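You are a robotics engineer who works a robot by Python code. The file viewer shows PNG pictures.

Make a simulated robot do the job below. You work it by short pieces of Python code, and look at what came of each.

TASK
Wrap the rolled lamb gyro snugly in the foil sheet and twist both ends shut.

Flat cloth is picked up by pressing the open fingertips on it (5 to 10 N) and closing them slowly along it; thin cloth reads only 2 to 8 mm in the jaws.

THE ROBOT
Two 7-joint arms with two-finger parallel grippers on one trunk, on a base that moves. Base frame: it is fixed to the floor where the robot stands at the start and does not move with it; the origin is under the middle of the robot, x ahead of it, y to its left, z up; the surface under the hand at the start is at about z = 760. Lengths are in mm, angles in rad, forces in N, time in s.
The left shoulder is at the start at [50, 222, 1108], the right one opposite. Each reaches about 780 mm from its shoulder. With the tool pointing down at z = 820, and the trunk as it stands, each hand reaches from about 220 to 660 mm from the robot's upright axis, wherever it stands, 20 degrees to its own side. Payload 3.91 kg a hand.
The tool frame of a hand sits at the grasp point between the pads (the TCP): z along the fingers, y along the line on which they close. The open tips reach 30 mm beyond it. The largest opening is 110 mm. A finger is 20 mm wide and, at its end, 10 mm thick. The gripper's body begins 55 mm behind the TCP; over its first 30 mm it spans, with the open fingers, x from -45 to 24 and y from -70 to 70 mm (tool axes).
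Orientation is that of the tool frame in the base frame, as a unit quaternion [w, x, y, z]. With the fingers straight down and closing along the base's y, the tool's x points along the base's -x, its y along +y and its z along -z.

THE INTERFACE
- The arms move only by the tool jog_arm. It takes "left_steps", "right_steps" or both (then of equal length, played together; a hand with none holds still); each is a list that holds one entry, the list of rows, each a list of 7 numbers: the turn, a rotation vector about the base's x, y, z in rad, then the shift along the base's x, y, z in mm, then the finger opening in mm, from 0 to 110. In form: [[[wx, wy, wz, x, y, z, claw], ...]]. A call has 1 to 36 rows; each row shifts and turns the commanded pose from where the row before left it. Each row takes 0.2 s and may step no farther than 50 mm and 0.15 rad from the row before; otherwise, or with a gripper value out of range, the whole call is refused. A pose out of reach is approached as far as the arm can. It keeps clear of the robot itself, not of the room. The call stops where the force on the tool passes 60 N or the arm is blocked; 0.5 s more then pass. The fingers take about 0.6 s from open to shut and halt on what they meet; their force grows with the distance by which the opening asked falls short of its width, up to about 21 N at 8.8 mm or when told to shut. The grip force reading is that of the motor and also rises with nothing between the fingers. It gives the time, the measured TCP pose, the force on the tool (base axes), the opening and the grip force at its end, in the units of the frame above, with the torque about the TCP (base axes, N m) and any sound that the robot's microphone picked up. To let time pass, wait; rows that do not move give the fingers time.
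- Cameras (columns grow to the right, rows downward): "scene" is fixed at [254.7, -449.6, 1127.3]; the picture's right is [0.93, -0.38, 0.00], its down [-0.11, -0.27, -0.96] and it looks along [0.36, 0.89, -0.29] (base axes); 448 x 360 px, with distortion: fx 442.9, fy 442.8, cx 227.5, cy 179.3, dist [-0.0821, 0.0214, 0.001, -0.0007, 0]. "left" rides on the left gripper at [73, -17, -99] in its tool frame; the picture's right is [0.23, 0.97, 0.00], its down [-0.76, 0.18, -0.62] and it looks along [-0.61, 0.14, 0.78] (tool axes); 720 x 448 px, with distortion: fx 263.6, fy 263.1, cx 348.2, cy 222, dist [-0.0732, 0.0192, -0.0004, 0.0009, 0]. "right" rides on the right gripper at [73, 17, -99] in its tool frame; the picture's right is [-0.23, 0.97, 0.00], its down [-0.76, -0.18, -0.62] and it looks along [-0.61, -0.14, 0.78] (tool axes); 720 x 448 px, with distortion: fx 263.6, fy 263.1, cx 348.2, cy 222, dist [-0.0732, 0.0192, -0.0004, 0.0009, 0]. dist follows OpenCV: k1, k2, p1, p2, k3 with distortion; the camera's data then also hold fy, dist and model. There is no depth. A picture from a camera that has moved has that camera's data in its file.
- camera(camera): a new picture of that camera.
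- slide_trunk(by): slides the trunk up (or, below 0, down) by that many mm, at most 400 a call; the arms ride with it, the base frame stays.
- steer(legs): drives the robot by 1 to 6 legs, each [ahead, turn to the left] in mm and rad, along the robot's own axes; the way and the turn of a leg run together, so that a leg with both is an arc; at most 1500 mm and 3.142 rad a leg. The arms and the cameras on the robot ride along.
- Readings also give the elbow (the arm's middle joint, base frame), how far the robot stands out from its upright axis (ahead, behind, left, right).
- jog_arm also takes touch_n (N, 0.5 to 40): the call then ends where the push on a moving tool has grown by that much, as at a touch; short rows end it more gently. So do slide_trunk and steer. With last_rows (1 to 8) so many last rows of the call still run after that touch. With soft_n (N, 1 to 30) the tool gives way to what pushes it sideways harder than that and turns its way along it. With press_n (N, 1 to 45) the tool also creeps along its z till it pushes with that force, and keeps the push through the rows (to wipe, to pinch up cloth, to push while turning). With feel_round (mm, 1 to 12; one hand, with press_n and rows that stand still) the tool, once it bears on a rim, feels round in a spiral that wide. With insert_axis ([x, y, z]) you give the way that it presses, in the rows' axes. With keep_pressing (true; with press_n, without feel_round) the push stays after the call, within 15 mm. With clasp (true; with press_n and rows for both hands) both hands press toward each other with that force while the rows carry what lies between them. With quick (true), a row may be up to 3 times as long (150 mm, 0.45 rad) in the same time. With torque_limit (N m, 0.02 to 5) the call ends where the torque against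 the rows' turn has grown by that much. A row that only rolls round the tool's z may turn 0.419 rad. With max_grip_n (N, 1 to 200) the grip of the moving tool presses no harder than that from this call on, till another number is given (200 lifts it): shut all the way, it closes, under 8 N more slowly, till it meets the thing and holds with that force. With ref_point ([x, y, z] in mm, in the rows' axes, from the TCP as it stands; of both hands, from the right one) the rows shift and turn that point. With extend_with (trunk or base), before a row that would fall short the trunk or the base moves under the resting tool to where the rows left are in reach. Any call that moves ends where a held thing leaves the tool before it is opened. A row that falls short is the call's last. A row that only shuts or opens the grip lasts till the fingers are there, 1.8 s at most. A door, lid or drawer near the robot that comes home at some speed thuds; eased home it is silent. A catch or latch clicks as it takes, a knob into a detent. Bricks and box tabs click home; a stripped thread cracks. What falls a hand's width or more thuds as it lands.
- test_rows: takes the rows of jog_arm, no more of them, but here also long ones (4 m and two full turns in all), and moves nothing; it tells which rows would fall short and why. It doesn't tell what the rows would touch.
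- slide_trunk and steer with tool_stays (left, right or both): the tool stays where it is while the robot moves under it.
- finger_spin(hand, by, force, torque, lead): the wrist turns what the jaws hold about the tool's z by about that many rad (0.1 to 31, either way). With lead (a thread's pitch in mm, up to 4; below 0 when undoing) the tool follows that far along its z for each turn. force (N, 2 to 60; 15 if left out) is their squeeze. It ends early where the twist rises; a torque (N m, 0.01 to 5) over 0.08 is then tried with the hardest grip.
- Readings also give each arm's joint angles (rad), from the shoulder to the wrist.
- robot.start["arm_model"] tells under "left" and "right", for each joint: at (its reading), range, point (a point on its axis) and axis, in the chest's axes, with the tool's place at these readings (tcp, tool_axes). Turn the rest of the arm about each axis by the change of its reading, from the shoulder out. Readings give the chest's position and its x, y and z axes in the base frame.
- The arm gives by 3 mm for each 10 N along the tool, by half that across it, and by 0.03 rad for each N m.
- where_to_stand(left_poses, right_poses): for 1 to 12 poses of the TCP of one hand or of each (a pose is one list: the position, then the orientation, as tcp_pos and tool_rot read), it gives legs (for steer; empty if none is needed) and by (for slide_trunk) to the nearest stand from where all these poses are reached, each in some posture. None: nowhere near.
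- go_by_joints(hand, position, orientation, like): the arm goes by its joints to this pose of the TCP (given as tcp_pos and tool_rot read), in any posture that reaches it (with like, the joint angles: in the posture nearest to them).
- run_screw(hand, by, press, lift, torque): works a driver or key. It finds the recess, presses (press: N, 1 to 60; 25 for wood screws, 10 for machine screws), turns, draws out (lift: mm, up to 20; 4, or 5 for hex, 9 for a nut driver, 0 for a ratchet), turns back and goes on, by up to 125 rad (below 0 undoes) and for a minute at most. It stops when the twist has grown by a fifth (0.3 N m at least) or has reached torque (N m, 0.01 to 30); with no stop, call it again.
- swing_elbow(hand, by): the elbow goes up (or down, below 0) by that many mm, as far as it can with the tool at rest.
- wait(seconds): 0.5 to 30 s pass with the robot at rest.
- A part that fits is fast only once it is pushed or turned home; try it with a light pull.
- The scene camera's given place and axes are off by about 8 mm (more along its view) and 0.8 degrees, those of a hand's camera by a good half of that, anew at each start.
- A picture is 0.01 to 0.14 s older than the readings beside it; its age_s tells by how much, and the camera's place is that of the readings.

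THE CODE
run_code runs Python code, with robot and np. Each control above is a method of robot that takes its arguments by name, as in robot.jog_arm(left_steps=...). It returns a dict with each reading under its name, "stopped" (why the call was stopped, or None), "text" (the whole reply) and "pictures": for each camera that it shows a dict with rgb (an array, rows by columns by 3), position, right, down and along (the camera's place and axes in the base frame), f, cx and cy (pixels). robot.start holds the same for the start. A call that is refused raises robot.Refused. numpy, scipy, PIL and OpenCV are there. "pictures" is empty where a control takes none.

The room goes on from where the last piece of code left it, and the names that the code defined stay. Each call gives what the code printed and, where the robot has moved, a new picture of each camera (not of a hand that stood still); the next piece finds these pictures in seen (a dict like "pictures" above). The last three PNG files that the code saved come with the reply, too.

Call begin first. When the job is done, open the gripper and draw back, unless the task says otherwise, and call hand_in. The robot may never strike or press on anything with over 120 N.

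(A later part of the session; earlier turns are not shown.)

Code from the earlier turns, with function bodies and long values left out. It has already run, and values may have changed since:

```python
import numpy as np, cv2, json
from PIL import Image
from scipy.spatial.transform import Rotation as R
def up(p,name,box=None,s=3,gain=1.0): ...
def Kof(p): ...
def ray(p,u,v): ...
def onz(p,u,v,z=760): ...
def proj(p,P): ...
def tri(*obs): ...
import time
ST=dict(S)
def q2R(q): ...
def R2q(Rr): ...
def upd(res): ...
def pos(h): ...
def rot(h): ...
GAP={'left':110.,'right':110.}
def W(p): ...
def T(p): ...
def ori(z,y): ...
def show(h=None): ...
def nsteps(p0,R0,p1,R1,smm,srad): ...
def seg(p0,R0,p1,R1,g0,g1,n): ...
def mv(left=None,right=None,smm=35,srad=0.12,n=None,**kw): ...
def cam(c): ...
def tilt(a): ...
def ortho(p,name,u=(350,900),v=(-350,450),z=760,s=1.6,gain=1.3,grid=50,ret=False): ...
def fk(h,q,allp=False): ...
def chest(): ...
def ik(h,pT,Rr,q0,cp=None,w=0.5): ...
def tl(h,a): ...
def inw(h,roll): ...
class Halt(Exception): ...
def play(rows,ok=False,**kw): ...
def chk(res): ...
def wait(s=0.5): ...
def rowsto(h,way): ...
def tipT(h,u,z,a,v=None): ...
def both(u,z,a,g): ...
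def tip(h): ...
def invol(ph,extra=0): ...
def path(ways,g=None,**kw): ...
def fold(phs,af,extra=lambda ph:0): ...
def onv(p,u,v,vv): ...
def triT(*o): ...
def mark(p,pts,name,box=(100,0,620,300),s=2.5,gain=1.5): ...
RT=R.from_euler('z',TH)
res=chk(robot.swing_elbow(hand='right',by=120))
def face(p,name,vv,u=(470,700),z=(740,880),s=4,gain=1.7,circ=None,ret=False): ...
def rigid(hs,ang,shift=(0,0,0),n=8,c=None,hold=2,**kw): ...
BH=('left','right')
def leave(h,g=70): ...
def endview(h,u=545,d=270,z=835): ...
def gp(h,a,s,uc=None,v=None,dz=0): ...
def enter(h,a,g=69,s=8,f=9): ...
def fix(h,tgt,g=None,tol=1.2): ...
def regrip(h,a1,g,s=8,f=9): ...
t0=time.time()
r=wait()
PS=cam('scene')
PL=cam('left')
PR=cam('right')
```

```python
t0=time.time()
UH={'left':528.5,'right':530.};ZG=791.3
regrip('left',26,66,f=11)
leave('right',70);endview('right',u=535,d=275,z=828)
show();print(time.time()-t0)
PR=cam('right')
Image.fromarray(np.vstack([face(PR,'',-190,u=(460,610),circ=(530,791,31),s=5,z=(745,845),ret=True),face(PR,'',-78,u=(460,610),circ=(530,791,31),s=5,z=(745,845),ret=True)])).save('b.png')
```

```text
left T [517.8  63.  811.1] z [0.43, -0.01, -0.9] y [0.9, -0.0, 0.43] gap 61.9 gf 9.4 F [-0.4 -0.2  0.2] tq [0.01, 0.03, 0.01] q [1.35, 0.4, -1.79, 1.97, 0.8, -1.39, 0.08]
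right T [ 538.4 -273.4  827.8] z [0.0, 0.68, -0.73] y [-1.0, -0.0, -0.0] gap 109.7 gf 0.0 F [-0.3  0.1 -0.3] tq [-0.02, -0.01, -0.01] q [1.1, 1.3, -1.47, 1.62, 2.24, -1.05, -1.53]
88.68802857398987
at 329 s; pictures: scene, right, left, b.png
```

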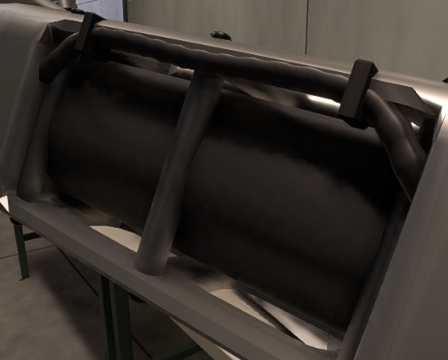

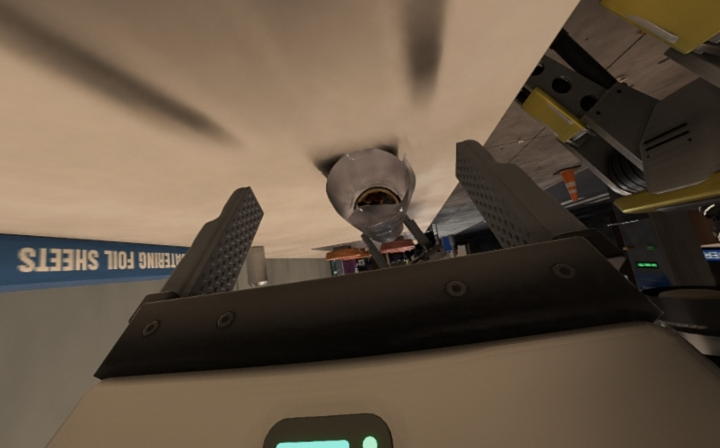

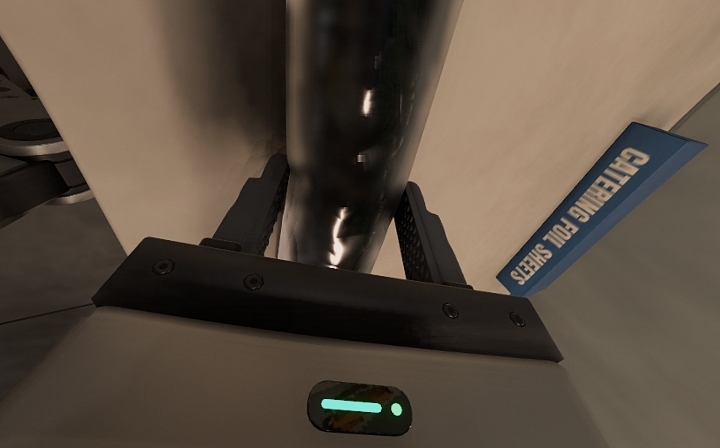

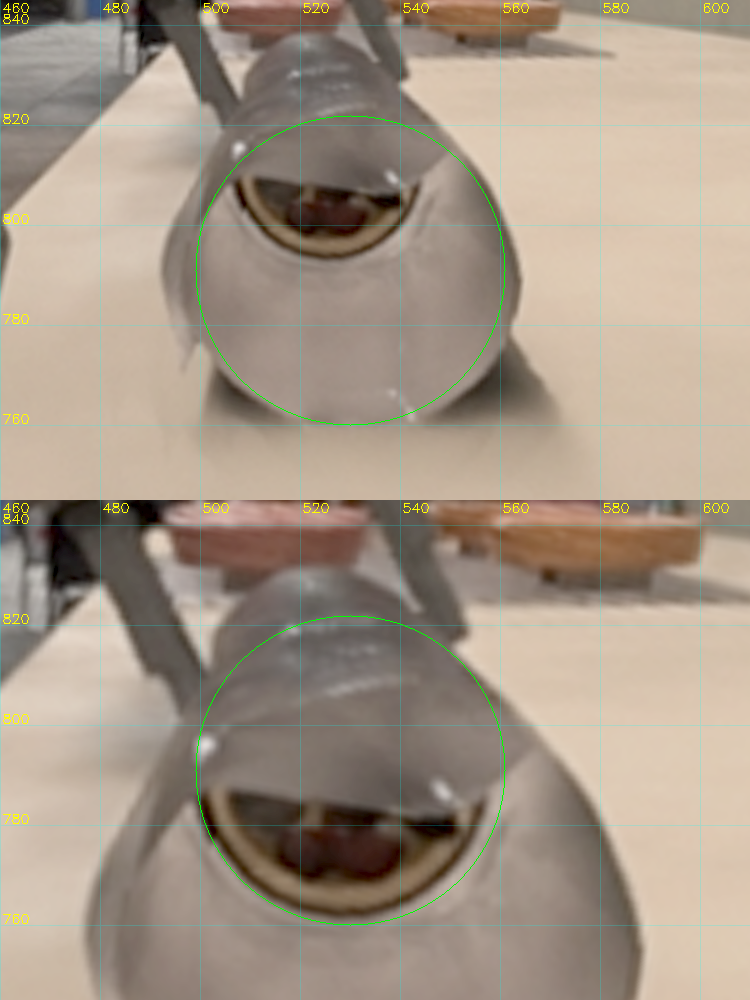

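```python
t0=time.time()
def lean(h,a,lam):
    sg=1 if h=='left' else -1;a=np.radians(a);lam=np.radians(lam)
    z=np.cos(lam)*np.array([np.sin(a),0,-np.cos(a)])+np.sin(lam)*np.array([0,-sg,0])
    return z,ori(z,[sg*np.cos(a),0,sg*np.sin(a)])
def lp(h,c,a,lam,s):
    "tool axis through c, tips s beyond c along the tool"
    z,Rr=lean(h,a,lam);return np.array(c,float)+(s-30)*z,Rr
c=[529,-8,791.3]
way=[lp('right',c,12,30,s) for s in(-110,-40,15)]
r=robot.test_rows(right_steps=[rowsto('right',[([530,-230,900],lean('right',8,30)[1])]+way)]);print(r['text'])
assert 'every row' in r['text']
mv(right=([530,-235,895],lean('right',8,32)[1],100),smm=35)
mv(right=(*lp('right',c,12,30,-85),94),smm=35);wait()
path({'right':[(*lp('right',c,12,30,ss),gg) for ss,gg in((-65,94),(-45,92),(-25,90),(-10,86),(2,80),(10,74),(15,70),(15,70),(15,70))]})
fix('right',lp('right',c,12,30,15))
show();print(tip('right'))
play({'right':[[0,0,0,0,0,0,0]]*5},max_grip_n=13)
show();print(time.time()-t0)
PS=cam('scene');PL=cam('left');PR=cam('right')
up(PS,'a.png',box=(160,200,400,360),s=5,gain=1.4)
```

```text
every row is in reach
left T [517.8  63.  811.1] z [0.43, -0.01, -0.9] y [0.9, -0.0, 0.43] gap 61.9 gf 9.2 F [0.8 1.3 0. ] tq [-0.02, -0.01, 0.02] q [1.35, 0.4, -1.78, 1.98, 0.81, -1.4, 0.08]
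right T [525.4 -15.6 802.5] z [0.18, 0.5, -0.85] y [-0.98, 0.0, -0.21] gap 69.7 gf 0.0 F [ 0.1  0.6 -0.2] tq [-0.04, -0.02, 0.01] q [1.22, 0.72, -1.65, 1.95, 1.12, -0.83, -0.25]
[530.8  -0.6 777.1]
left T [517.6  63.1 811. ] z [0.43, -0.01, -0.9] y [0.9, -0.0, 0.43] gap 61.9 gf 9.4 F [-2.   0.5 -0.6] tq [0.08, 0.02, -0.07] q [1.35, 0.4, -1.78, 1.98, 0.81, -1.4, 0.08]
right T [526.2 -17.  802.6] z [0.18, 0.5, -0.85] y [-0.98, 0.0, -0.21] gap 62.3 gf 12.3 F [ 0.9 -0.8 -0.4] tq [0.02, 0.06, -0.01] q [1.22, 0.72, -1.65, 1.95, 1.12, -0.82, -0.26]
49.95533108711243
at 336 s; pictures: scene, right, a.png
```

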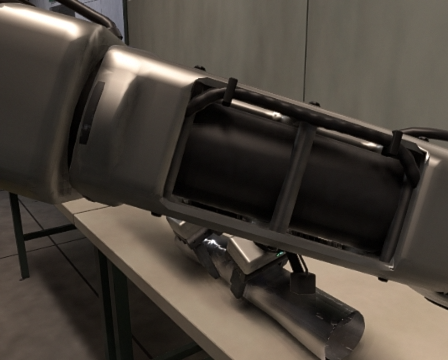

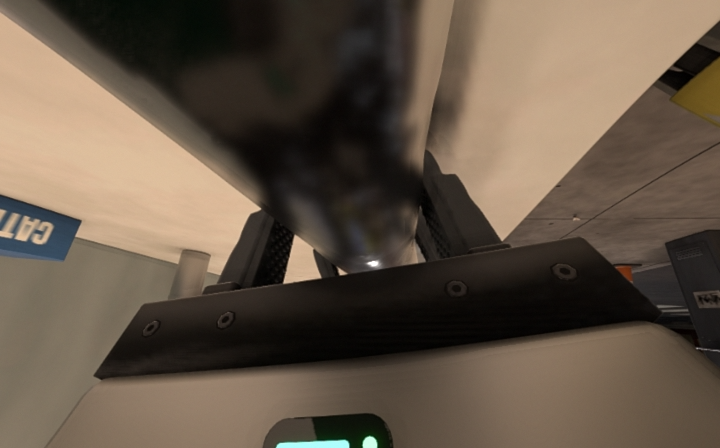

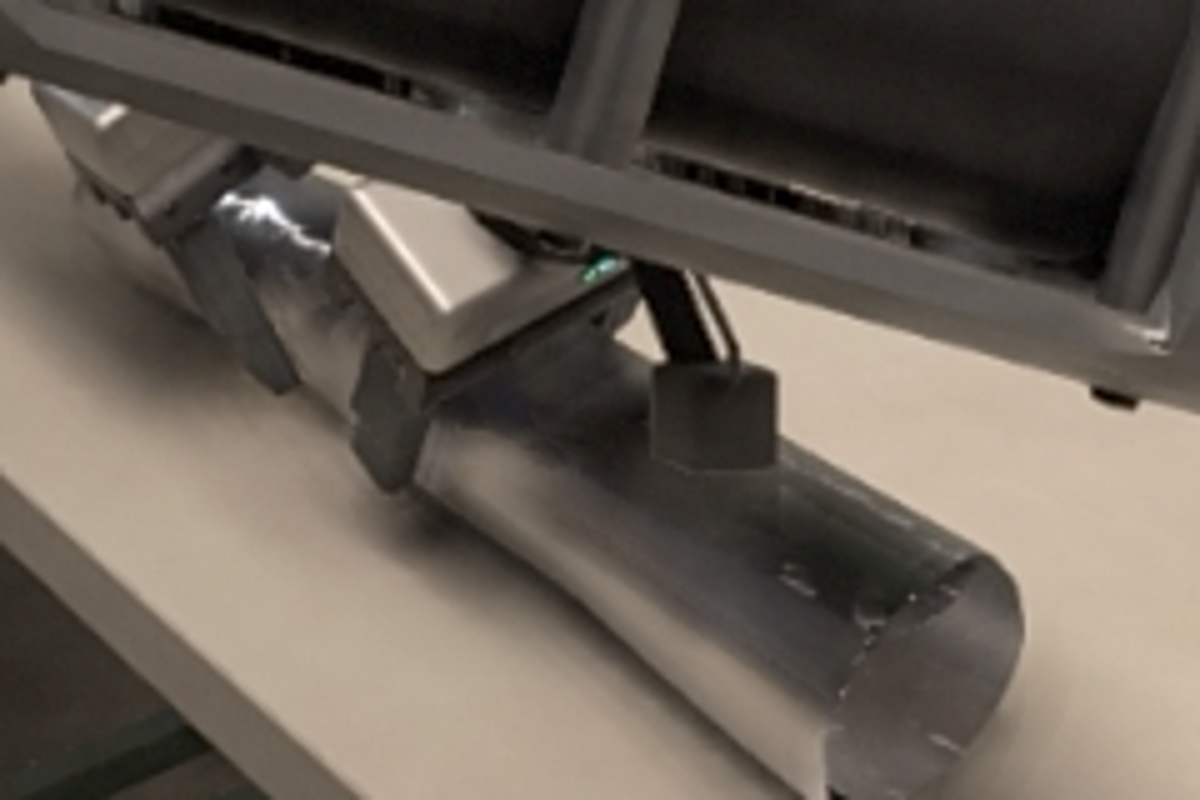

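```python
t0=time.time()
leave('left',68)
mv(left=([520,230,930],ori([0.1,-0.4,-1],[1,0,0]),110),smm=40,srad=0.14)
CG=np.array([529.3,-9,791.3])
rigid(['right'],0,(0,0,10),n=4,c=CG,hold=2);CG=CG+[0,0,10]
r=wait(1.0);print(r['right_mean force']);show('right');print(tip('right'))
PL=cam('left');up(PL,'a.png',box=(100,0,620,300),s=2.5,gain=1.5)
up(cam('scene'),'b.png',box=(160,200,400,360),s=5,gain=1.4)
print(time.time()-t0)
```

```text
[-0.08, -0.05, -2.81]
right T [524.3 -15.7 812.8] z [0.18, 0.5, -0.85] y [-0.98, 0.0, -0.21] gap 62.3 gf 12.2 F [ 0.2 -0.1 -2.3] tq [0.0, 0.0, -0.02] q [1.23, 0.73, -1.64, 1.97, 1.13, -0.84, -0.24]
[529.8  -0.7 787.4]
43.41892957687378
at 342 s; pictures: scene, right, left, a.png, b.png
```

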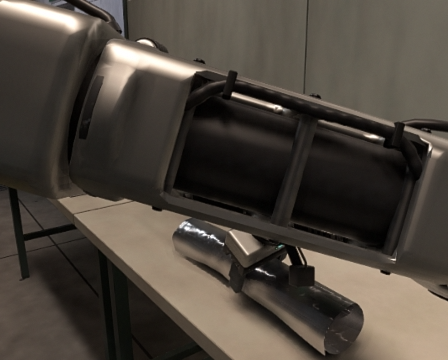

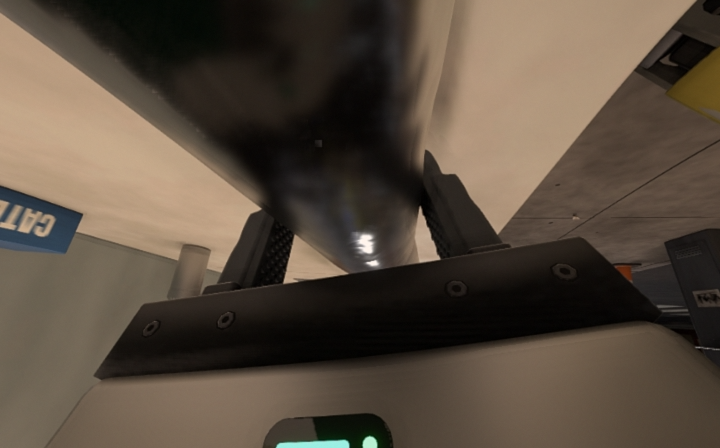

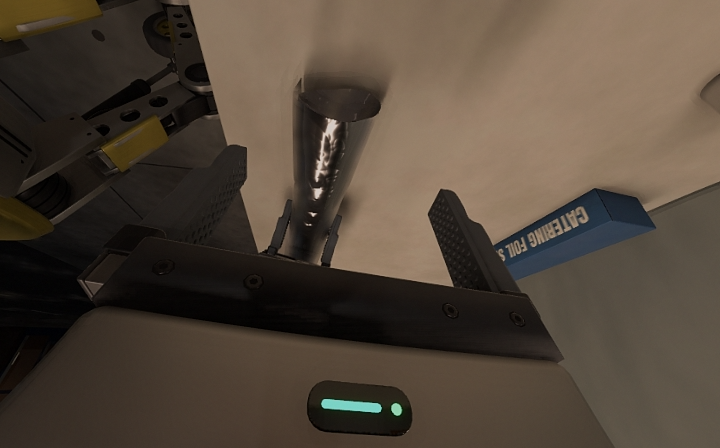

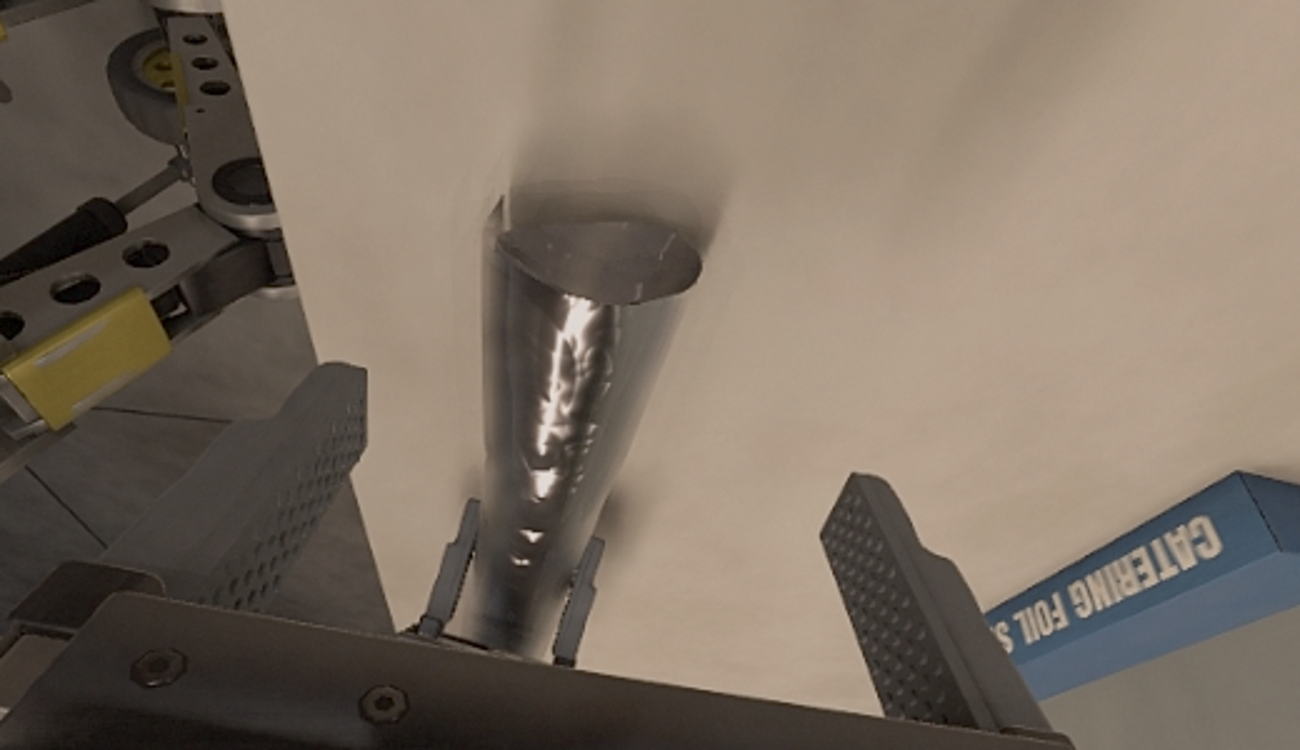

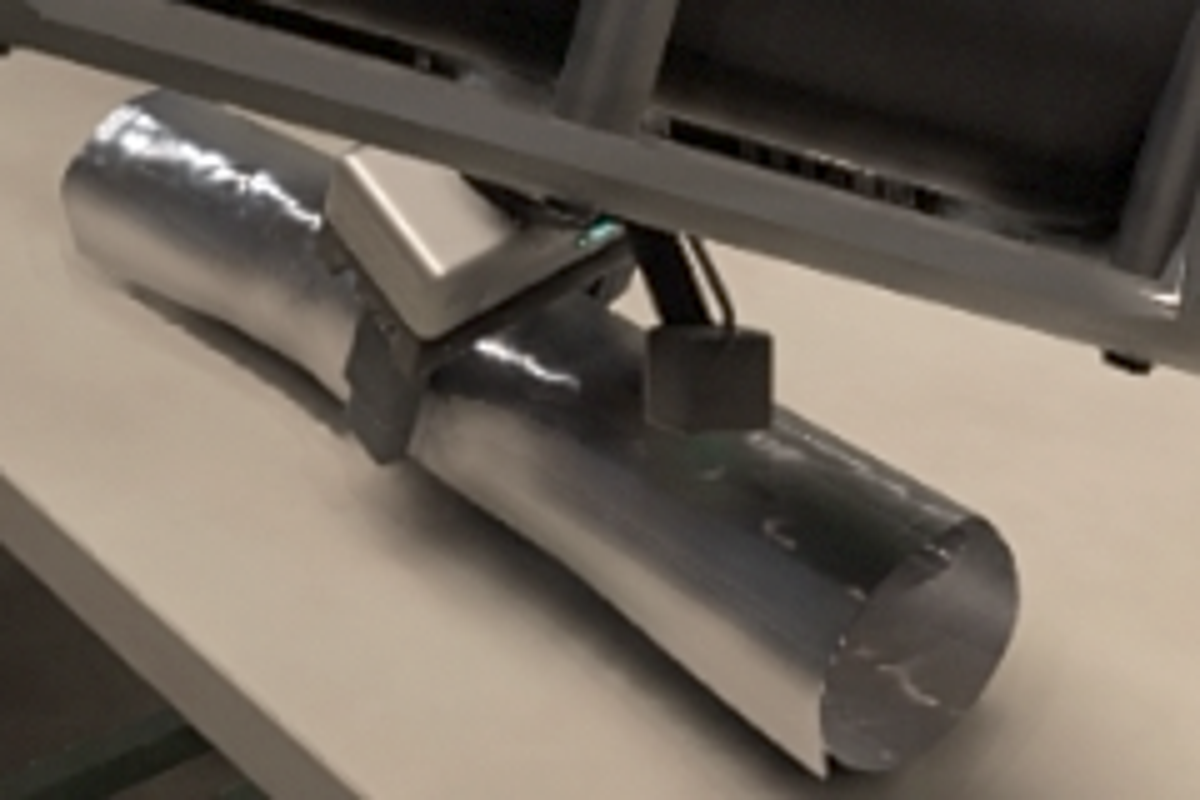

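```python
t0=time.time()
def axo(h,phi):
    "tool along the roll's axis, pointing inward; phi = angle of the camera round the axis (0 below, 90 near side, 180 above)"
    sg=1 if h=='left' else -1
    return RT*R.from_euler('y',phi,degrees=True)*RT.inv()*ori([0,-sg,0],[sg,0,0])
print([np.round(T(axo('left',p).apply([1,0,0])),2) for p in(0,90,180)])
rigid(['right'],12,(-9.3,0,98.7),n=10,c=CG,hold=2);CG=np.array([520,-9,900.])
mv(left=([520,275,900],axo('left',0),110),smm=30,srad=0.14)
show()
way=[([520,275,900],axo('left',p)) for p in(90,180,250)]+[([520,170,900],axo('left',p)) for p in(250,180,90,0,-70)]
r=robot.test_rows(left_steps=[rowsto('left',way[:2]+way[4:])]);print(r['text'])
print(T(ST['left_elbow']),time.time()-t0)
PL=cam('left')
Image.fromarray(np.vstack([face(PL,'',189,u=(450,600),circ=(520,900,31),s=5,z=(850,950),ret=True),face(PL,'',87,u=(450,600),circ=(520,900,31),s=5,z=(850,950),ret=True)])).save('b.png')
```

```text
[array([ 0.,  0., -1.]), array([-1.,  0., -0.]), array([0., 0., 1.])]
left T [519.5 277.5 903.7] z [-0.0, -1.0, -0.0] y [1.0, -0.0, -0.0] gap 110.1 gf 0.0 F [ 0.  -0.3  0. ] tq [-0.01, -0.01, 0.0] q [0.73, 1.07, -1.03, 1.34, 2.87, -1.42, -1.88]
right T [519.6 -14.9 913.8] z [0.0, 0.5, -0.87] y [-1.0, 0.01, 0.0] gap 61.9 gf 12.2 F [-0.2 -0.5 -3. ] tq [-0.03, -0.01, 0.02] q [1.42, 0.72, -1.5, 1.96, 1.62, -1.09, -0.32]
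every row is in reach
[245.  490.  996.6] 62.73975658416748
at 347 s; pictures: scene, right, left, b.png
```

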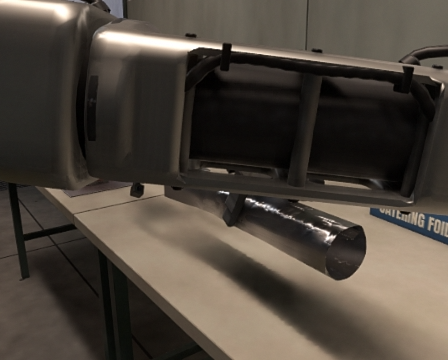

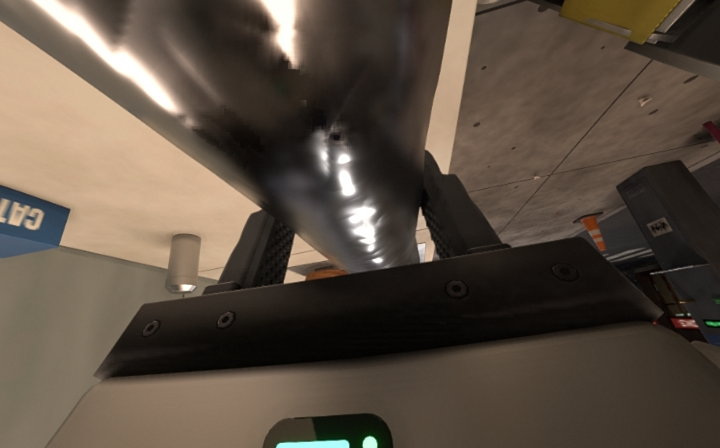

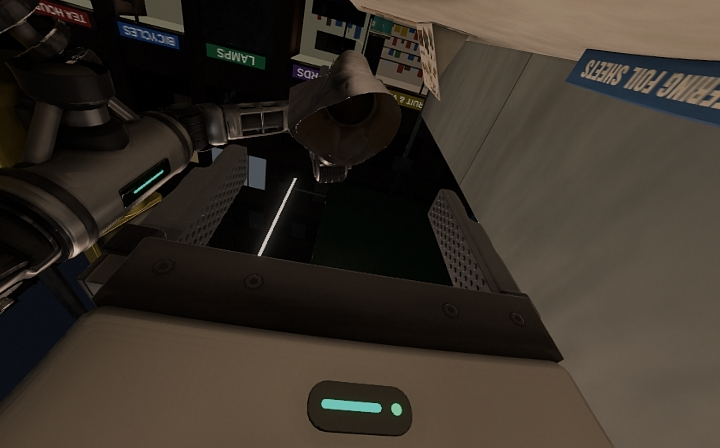

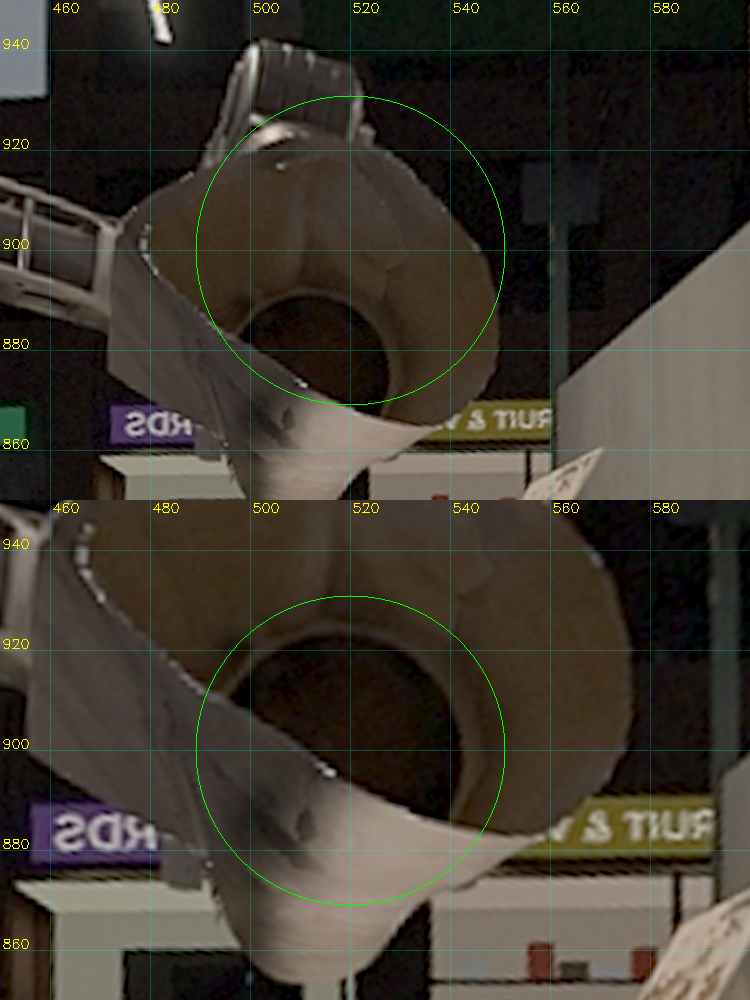

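```python
t0=time.time()
PLb=PL
mv(left=([514,255,897],axo('left',0),110),n=2)
rows=[[*W([0,np.radians(180)/9,0]),0,0,0,110]]*9+[[0,0,0,0,0,0,110]]*2
play({'left':rows});wait()
show();print(T(ST['left_elbow']),time.time()-t0);print(res['text'] if 0 else '')
PL=cam('left')
Image.fromarray(np.vstack([face(PL,'',189,u=(450,600),circ=(516,897,31),s=5,z=(850,950),ret=True),face(PL,'',87,u=(450,600),circ=(516,897,31),s=5,z=(850,950),ret=True)])).save('b.png')
ortho(PL,'a.png',u=(450,600),v=(-20,230),z=897,s=4,grid=10,gain=1.6)
```

```text
left T [512.5 252.1 895.6] z [0.0, -1.0, -0.0] y [-1.0, -0.0, 0.0] gap 110.1 gf 0.0 F [-0.7 -0.9 -0.2] tq [0.0, 0.01, 0.01] q [0.42, 0.92, -0.55, 1.42, 2.58, -1.43, 1.45]
right T [519.5 -14.8 913.9] z [0.0, 0.5, -0.87] y [-1.0, 0.0, 0.0] gap 61.9 gf 11.7 F [-0.6  0.1 -2.4] tq [-0.01, 0.04, 0.03] q [1.42, 0.72, -1.5, 1.96, 1.62, -1.09, -0.32]
[229.1 464.3 942.1] 29.370945930480957
at 350 s; pictures: scene, left, b.png, a.png
```

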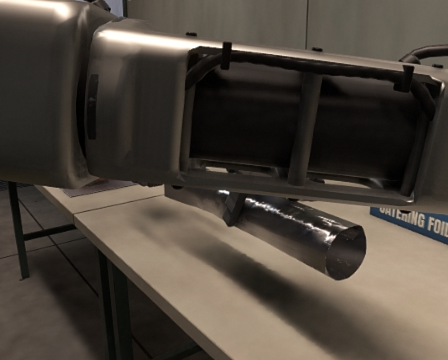

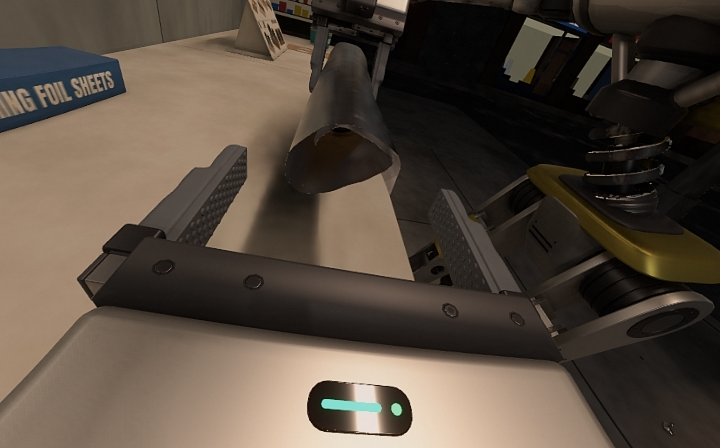

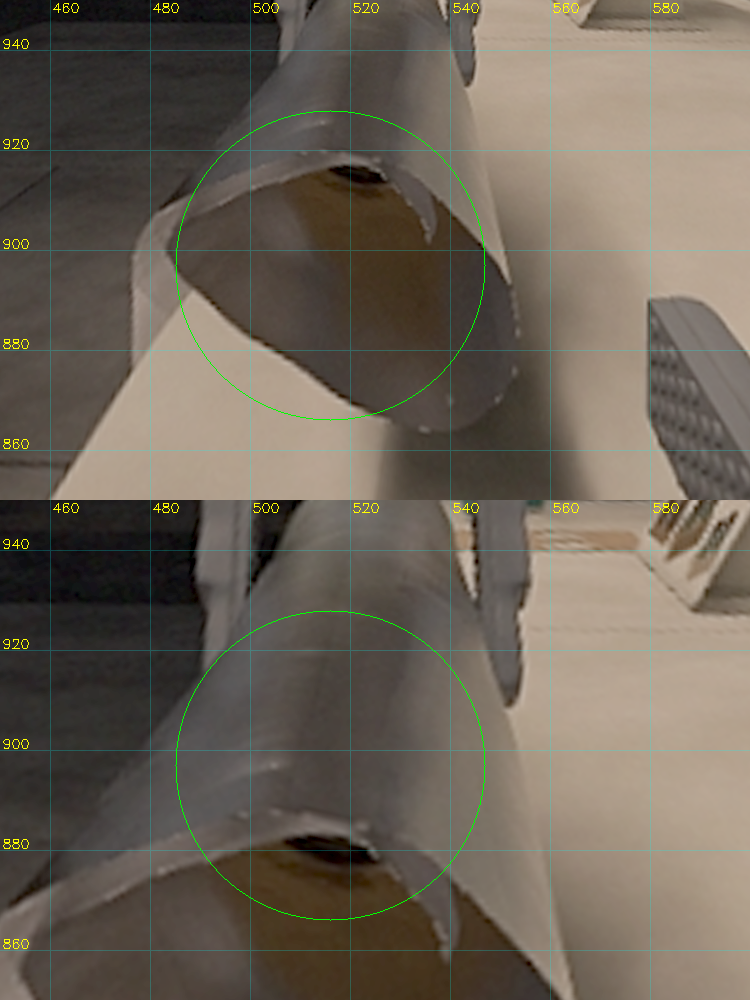

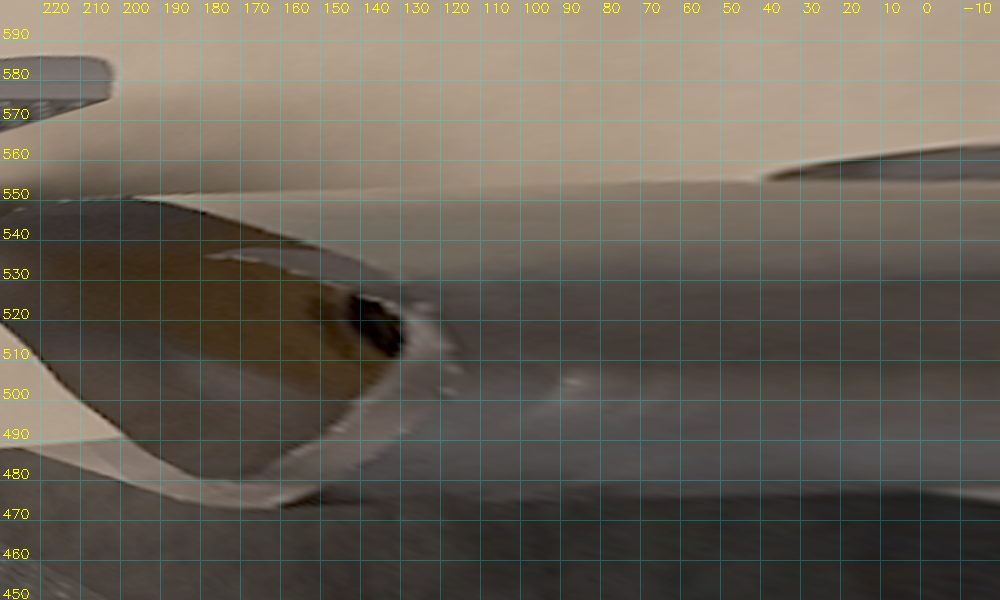

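```python
t0=time.time()
AX=np.array([518.,896.5])
mv(left=([AX[0],215,AX[1]],axo('left',180),110),smm=20)
mv(left=([AX[0],173,AX[1]],axo('left',180),110),smm=10);wait()
show('left')
gs=[95,82,72,62,53,45,37,30,23,17,11,6,0,0,0,0]
rows=[[0,0,0,*W([0,-0.5 if 5<g<65 else 0,0]),g] for g in gs]
r=play({'left':rows},max_grip_n=20)
show();print(r.get('left_mean force'),r.get('right_mean force'),time.time()-t0)
PL=cam('left');up(PL,'a.png',box=(150,0,550,280),s=3,gain=1.6)
```

```text
left T [519.2 171.2 896.3] z [0.0, -1.0, 0.0] y [-1.0, -0.0, -0.0] gap 110.1 gf 0.1 F [-0.1  0.4  0.2] tq [-0.03, 0.0, 0.02] q [0.44, 0.8, -0.61, 1.55, 2.48, -1.23, 1.52]
left T [519.1 167.2 896.6] z [0.0, -1.0, -0.0] y [-1.0, -0.0, -0.01] gap 2.1 gf 21.8 F [-0.1 -0.4  0.9] tq [0.0, -0.03, -0.03] q [0.44, 0.79, -0.62, 1.56, 2.46, -1.22, 1.53]
right T [519.4 -14.6 913.8] z [0.0, 0.5, -0.87] y [-1.0, 0.0, 0.0] gap 61.9 gf 11.4 F [ 0.2  0.7 -3.2] tq [-0.07, 0.04, 0.02] q [1.42, 0.72, -1.5, 1.96, 1.62, -1.09, -0.32]
[0.69, -0.73, 0.19] [-0.45, 0.96, -2.57] 66.61066579818726
at 359 s; pictures: scene, left, a.png
```

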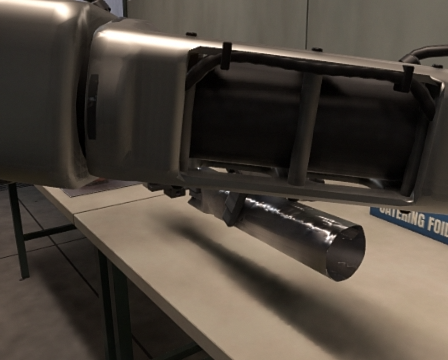

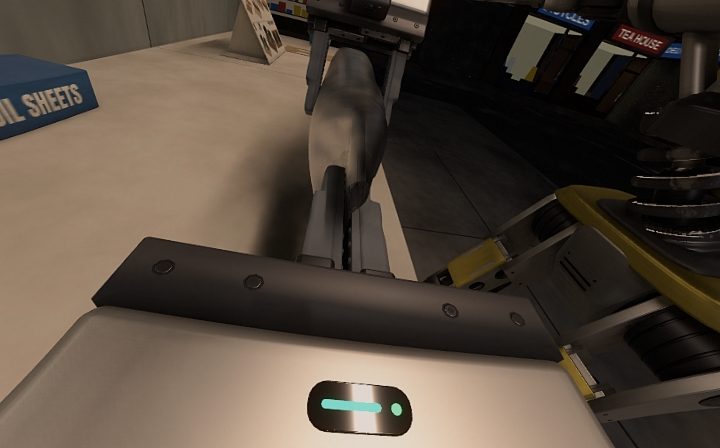

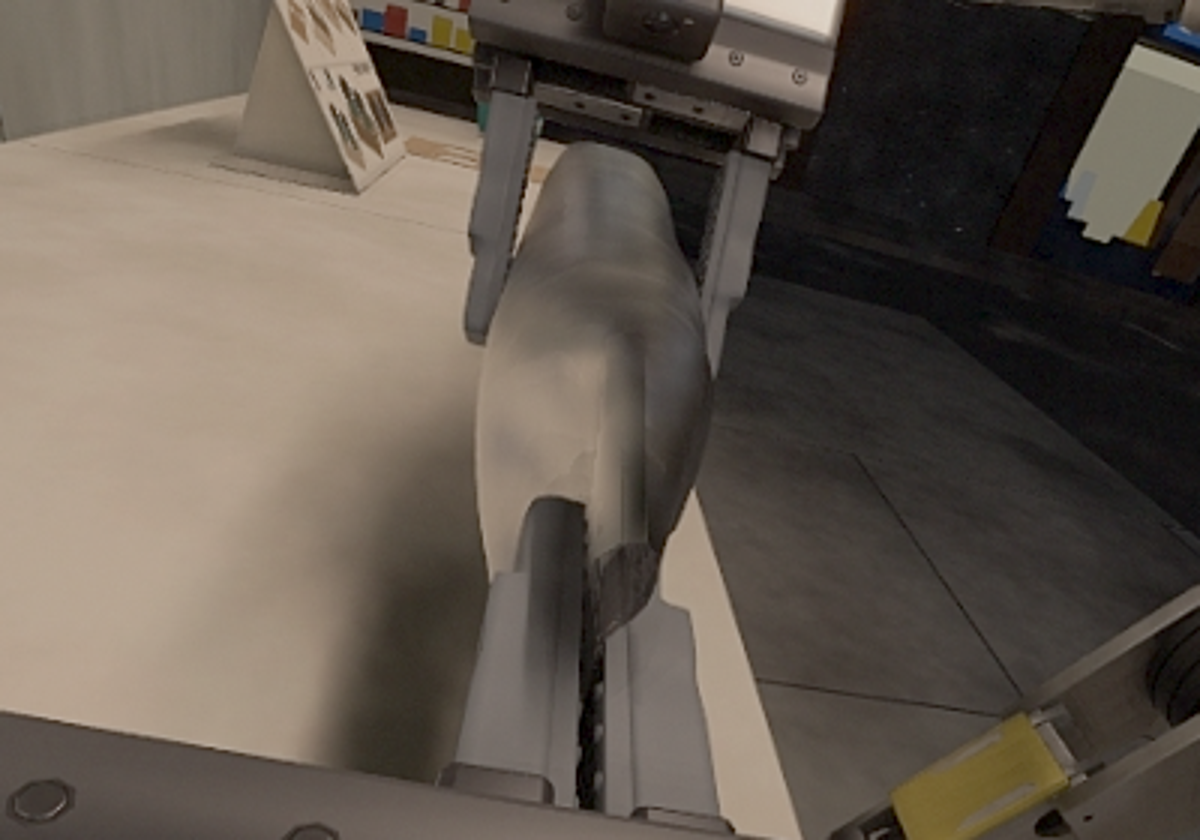

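```python
t0=time.time()
TW={'left':0.,'right':0.}
def tens(h,r=None):
    sg=1 if h=='left' else -1;o='right' if h=='left' else 'left'
    r=r or ST
    a=T(r.get(h+'_mean force',r[h+'_force']));b=T(r.get(o+'_mean force',r[o+'_force']))
    return float(-sg*(a[1]-b[1])/2),a,b
def twist(h,deg,adv,n=None,hold=3,**kw):
    sg=1 if h=='left' else -1
    n=n or max(2,int(np.ceil(abs(deg)/10)))
    w=W([0,-np.radians(deg)/n,0]);d=W([0,-sg*adv/n,0])
    r=play({h:[[*w,*d,GAP[h]]]*n+[[0,0,0,0,0,0,GAP[h]]]*hold},**kw)
    TW[h]+=deg
    t,a,b=tens(h,r)
    print(h,'tw',TW[h],'tip',tip(h),'tension %.1f'%t,a,b,'tq',np.round(T(ST[h+'_torque']),2).tolist(),'gap',ST[h+'_finger_gap'],'q7',ST[h+'_joint angles'][6])
    return t
def feed(t): return float(np.clip(1.5+(t-1.5)*0.7,0,4.5))
t=0.8;ims=[]
for i in range(3):
    t=twist('left',40,feed(t),torque_limit=0.35) if 0 else twist('left',40,feed(t))
    ims.append(cam('left')['rgb'][:280,150:550])
    if t>8 or abs(T(ST['left_torque'])[1])>0.3: break
Image.fromarray((255*(np.hstack(ims)/255.)**(1/1.6)).astype(np.uint8)).resize((int(400*len(ims)*1.3),int(280*1.3))).save('b.png')
up(cam('left'),'a.png',box=(150,0,550,280),s=3,gain=1.6)
print(time.time()-t0)
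```

```text
left tw 40.0 tip [520.1 134.7 895.3] tension 2.0 [ 0.4 -2.1 -0. ] [-0.3  2.  -2.7] tq [-0.0, 0.03, 0.05] gap 2.1 q7 0.913
left tw 80.0 tip [519.7 133.2 897.7] tension 4.6 [ 0.8 -4.8  0. ] [-1.1  4.3 -3.2] tq [0.01, 0.01, 0.01] gap 2.1 q7 0.281
left tw 120.0 tip [520.1 129.7 895.6] tension 3.9 [ 0.6 -3.7  0.2] [-0.6  4.1 -3.5] tq [0.01, 0.04, 0.02] gap 2.1 q7 -0.356
60.01469564437866
at 363 s; pictures: scene, left, b.png, a.png
```

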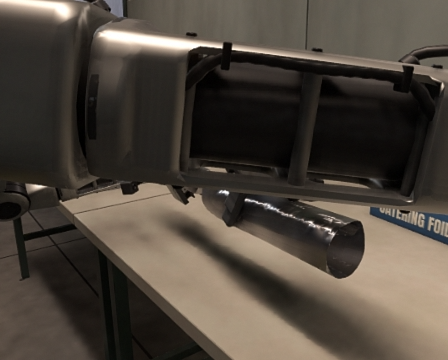

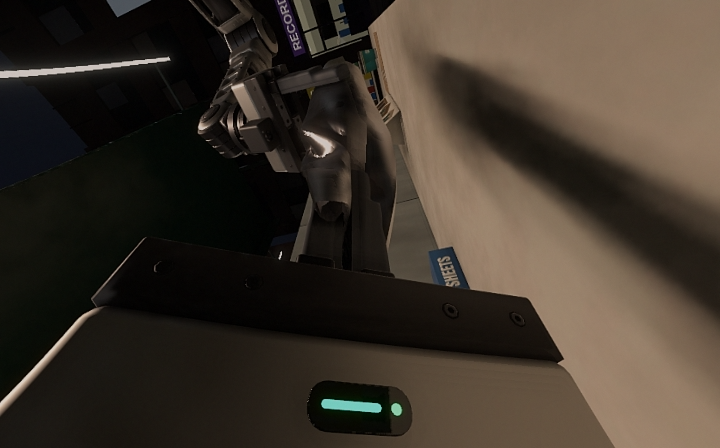

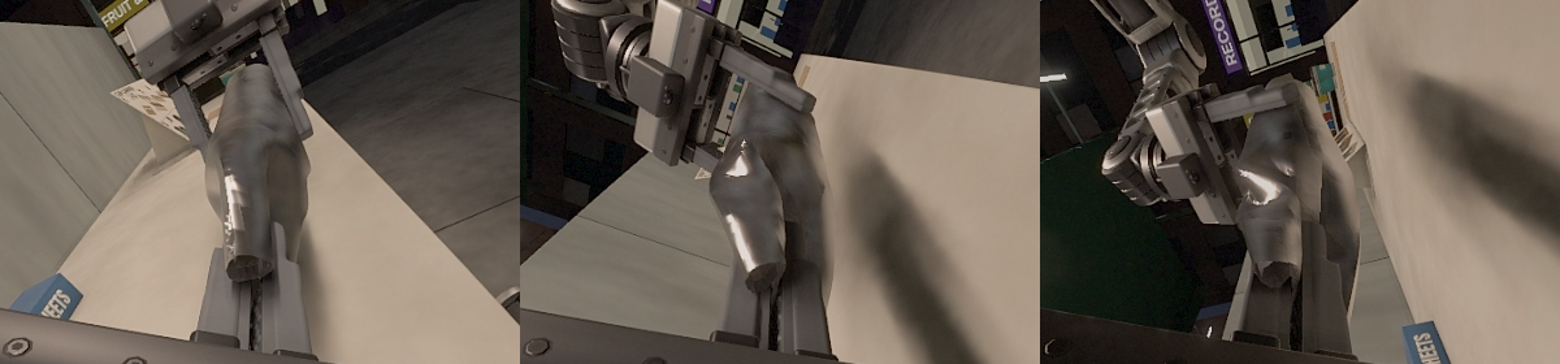

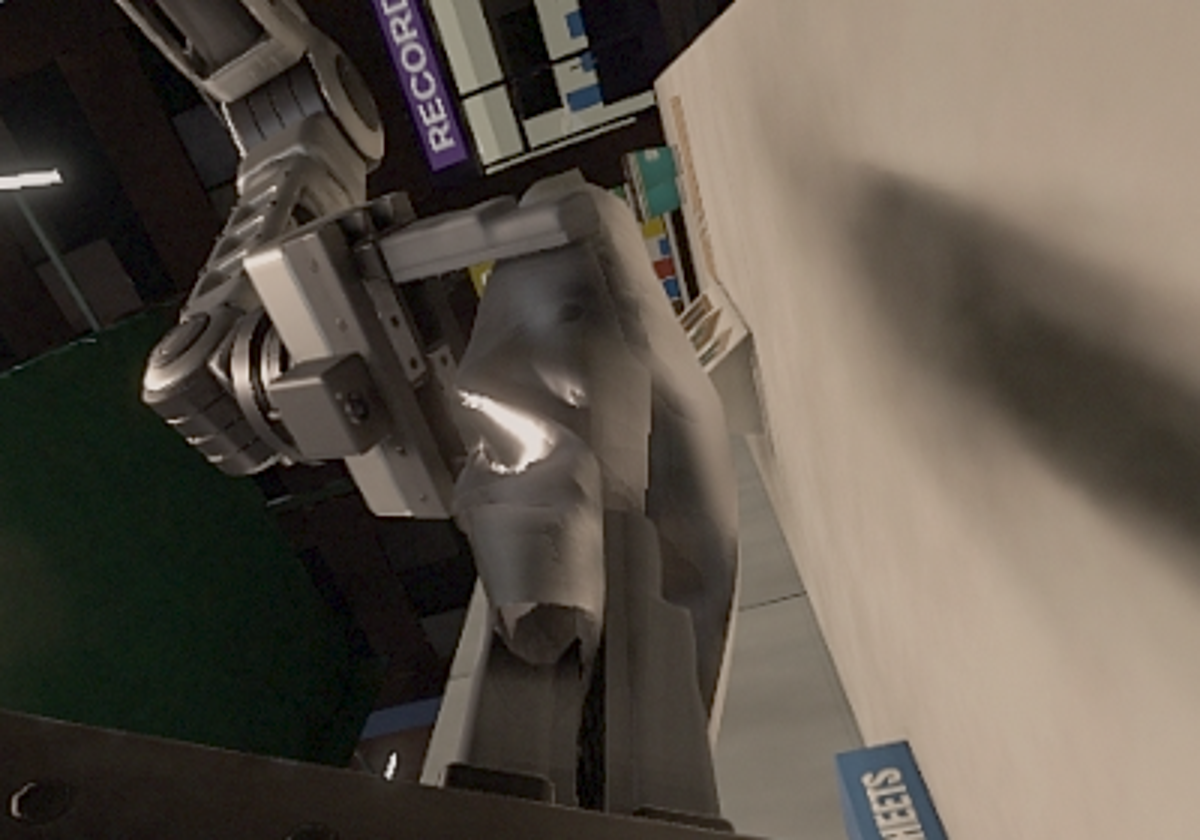

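```python
t0=time.time()
def feed(t): return float(np.clip(2.3+(t-3)*0.7,0,5))
ims=[]
for i in range(4):
    room=np.degrees(ST['left_joint angles'][6]+2.92)
    if room<10: break
    d=min(40,room)
    t=twist('left',d,feed(t)*d/40)
    ims.append(cam('left')['rgb'][:280,150:550])
    if t>9 or abs(T(ST['left_torque'])[1])>0.3: break
Image.fromarray((255*(np.hstack(ims)/255.)**(1/1.6)).astype(np.uint8)).save('b.png')
up(cam('left'),'a.png',box=(150,0,550,280),s=3,gain=1.6)
show();print(T(ST['left_elbow']),time.time()-t0)
```

```text
left tw 160.0 tip [519.8 127.3 896.9] tension 4.7 [ 0.5 -4.6  0.6] [-0.5  4.8 -3.3] tq [0.03, 0.05, -0.02] gap 2.1 q7 -1.018
left tw 200.0 tip [518.7 123.1 897.3] tension 4.1 [ 0.2 -4.4  0.6] [-0.1  3.8 -3.5] tq [-0.03, 0.03, 0.03] gap 2.1 q7 -1.681
left tw 240.0 tip [518.3 120.7 897.1] tension 4.5 [-0.2 -4.7  0.8] [ 0.6  4.3 -3.2] tq [0.02, 0.08, 0.03] gap 2.1 q7 -2.347
left tw 272.83048166099616 tip [519.9 116.9 897. ] tension 3.3 [-0.6 -3.2  0.3] [ 0.   3.4 -2.8] tq [0.01, 0.02, 0.0] gap 2.1 q7 -2.908
left T [520.  146.9 896.8] z [-0.0, -1.0, 0.01] y [-0.05, 0.01, 1.0] gap 2.1 gf 20.8 F [-1.4 -3.5  0.6] tq [0.01, 0.02, 0.0] q [0.26, 0.26, 0.02, 1.59, 1.85, -1.64, -2.91]
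right T [518.9 -13.4 912.9] z [0.0, 0.5, -0.86] y [-1.0, 0.0, -0.0] gap 61.9 gf 11.6 F [ 1.6  4.1 -2.2] tq [-0.01, -0.04, -0.07] q [1.42, 0.72, -1.5, 1.96, 1.61, -1.09, -0.31]
[239.8 311.2 833.9] 87.90704679489136
at 369 s; pictures: scene, left, b.png, a.png
```

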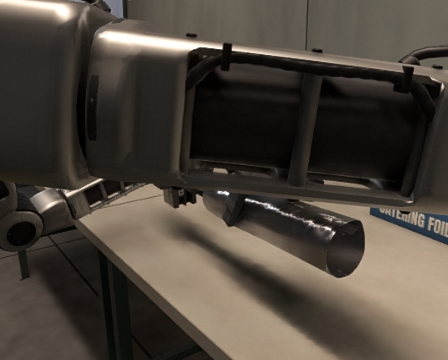

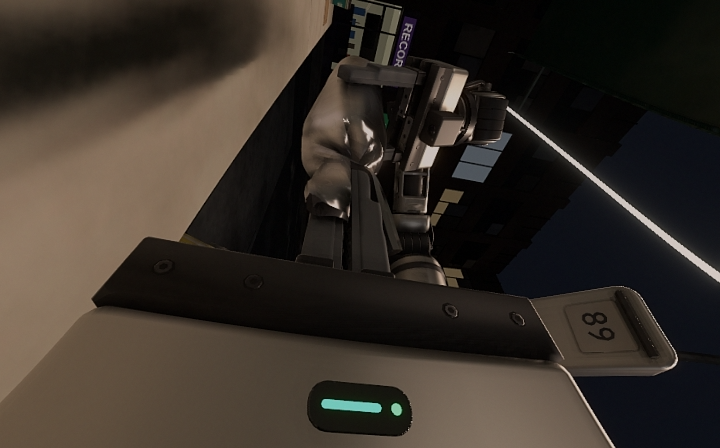

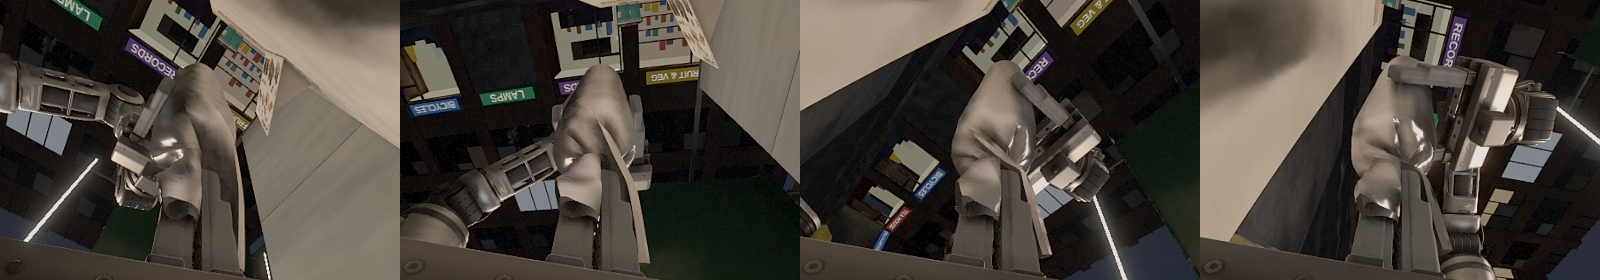

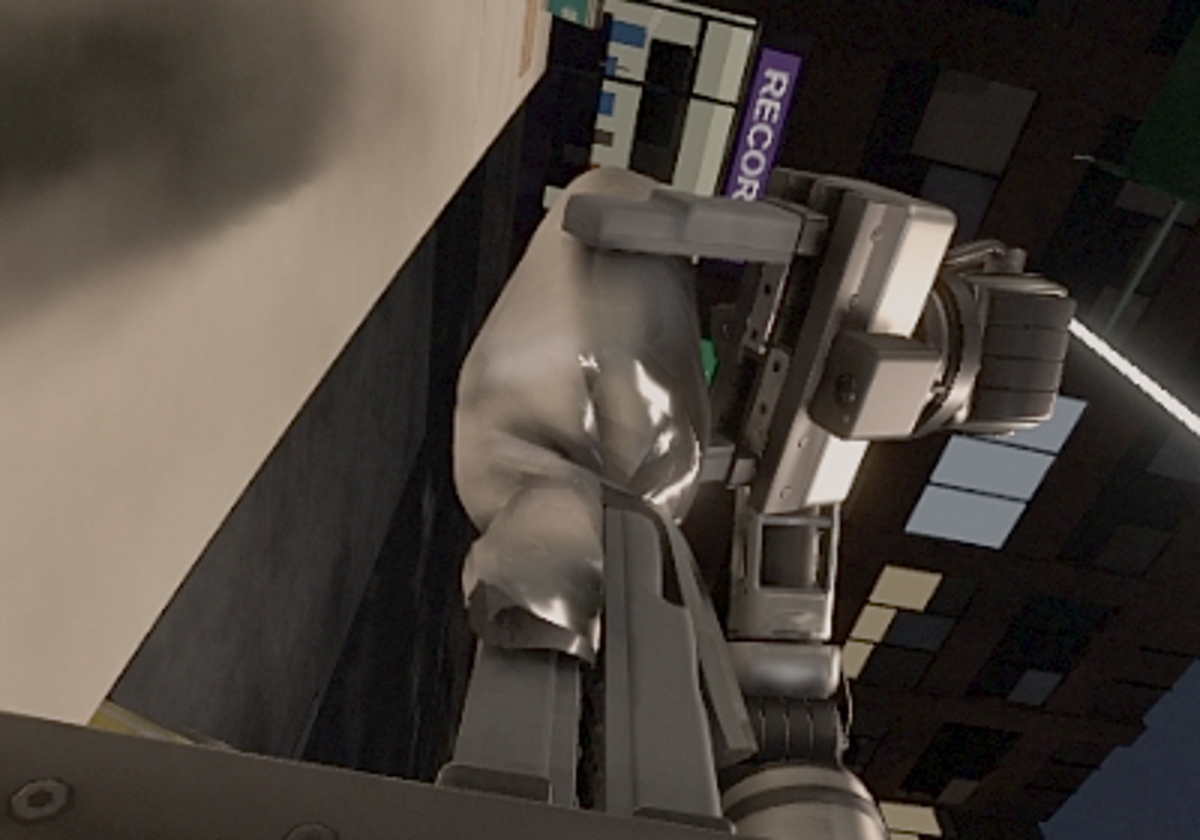

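```python
t0=time.time()
def holder_rows(h,ang,c):
    p0=T(pos(h));R0=rot(h);out=[]
    for f in(0.5,1):
        Q=R.from_euler('y',ang*f,degrees=True);out.append((c+Q.apply(p0-c),RT*Q*RT.inv()*R0))
    return out
CA=np.array([519.3,0,898.5])
for ang in(45,60):
    print(ang,robot.test_rows(right_steps=[rowsto('right',holder_rows('right',ang,CA))])['text'])
def hturn(hh,th,ang,adv,c,n=None):
    "holder hh rolls forward by ang while the twister th feeds in by adv"
    sg=1 if th=='left' else -1;n=n or max(2,int(np.ceil(abs(ang)/6)))
    p0=T(pos(hh));R0=rot(hh);p,Rr=pos(hh),R0;rows=[]
    for i in range(1,n+1):
        Q=R.from_euler('y',ang*i/n,degrees=True);p1=W(c+Q.apply(p0-c));R1=RT*Q*RT.inv()*R0
        rows+=seg(p,Rr,p1,R1,GAP[hh],GAP[hh],1);p,Rr=p1,R1
    d=W([0,-sg*adv/n,0])
    r=play({hh:rows+[[0,0,0,0,0,0,GAP[hh]]]*3,th:[[0,0,0,*d,GAP[th]]]*n+[[0,0,0,0,0,0,GAP[th]]]*3})
    TW[th]+=ang;t,a,b=tens(th,r)
    print(th,'tw',TW[th],'tip',tip(th),'tension %.1f'%t,a,b,'tq',np.round(T(ST[th+'_torque']),2).tolist(),'gap',ST[th+'_finger_gap'])
    return t
t=hturn('right','left',40,2.3,CA)
show();print(T(ST['left_elbow']),time.time()-t0)
up(cam('left'),'a.png',box=(150,0,550,280),s=3,gain=1.6)
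```

```text
45 every row is in reach
60 every row is in reach
left tw 312.83048166099616 tip [517.4 115.2 896.3] tension 4.0 [-0.4 -4.1  1. ] [ 0.8  3.9 -4.1] tq [-0.04, 0.07, 0.0] gap 2.1
left T [517.5 145.2 896.1] z [-0.0, -1.0, 0.01] y [-0.05, 0.01, 1.0] gap 2.1 gf 20.6 F [-1.8 -4.3  0.8] tq [-0.05, 0.06, 0.0] q [0.26, 0.26, 0.0, 1.59, 1.86, -1.63, -2.92]
right T [528.2 -13.8 908.3] z [-0.55, 0.5, -0.67] y [-0.77, 0.01, 0.64] gap 62.4 gf 12.3 F [ 0.8  4.1 -5.3] tq [-0.06, -0.1, -0.15] q [1.33, 0.52, -1.44, 1.4, 2.21, -1.48, -0.5]
[235.5 314.  838.4] 38.73043155670166
at 372 s; pictures: scene, right, a.png
```

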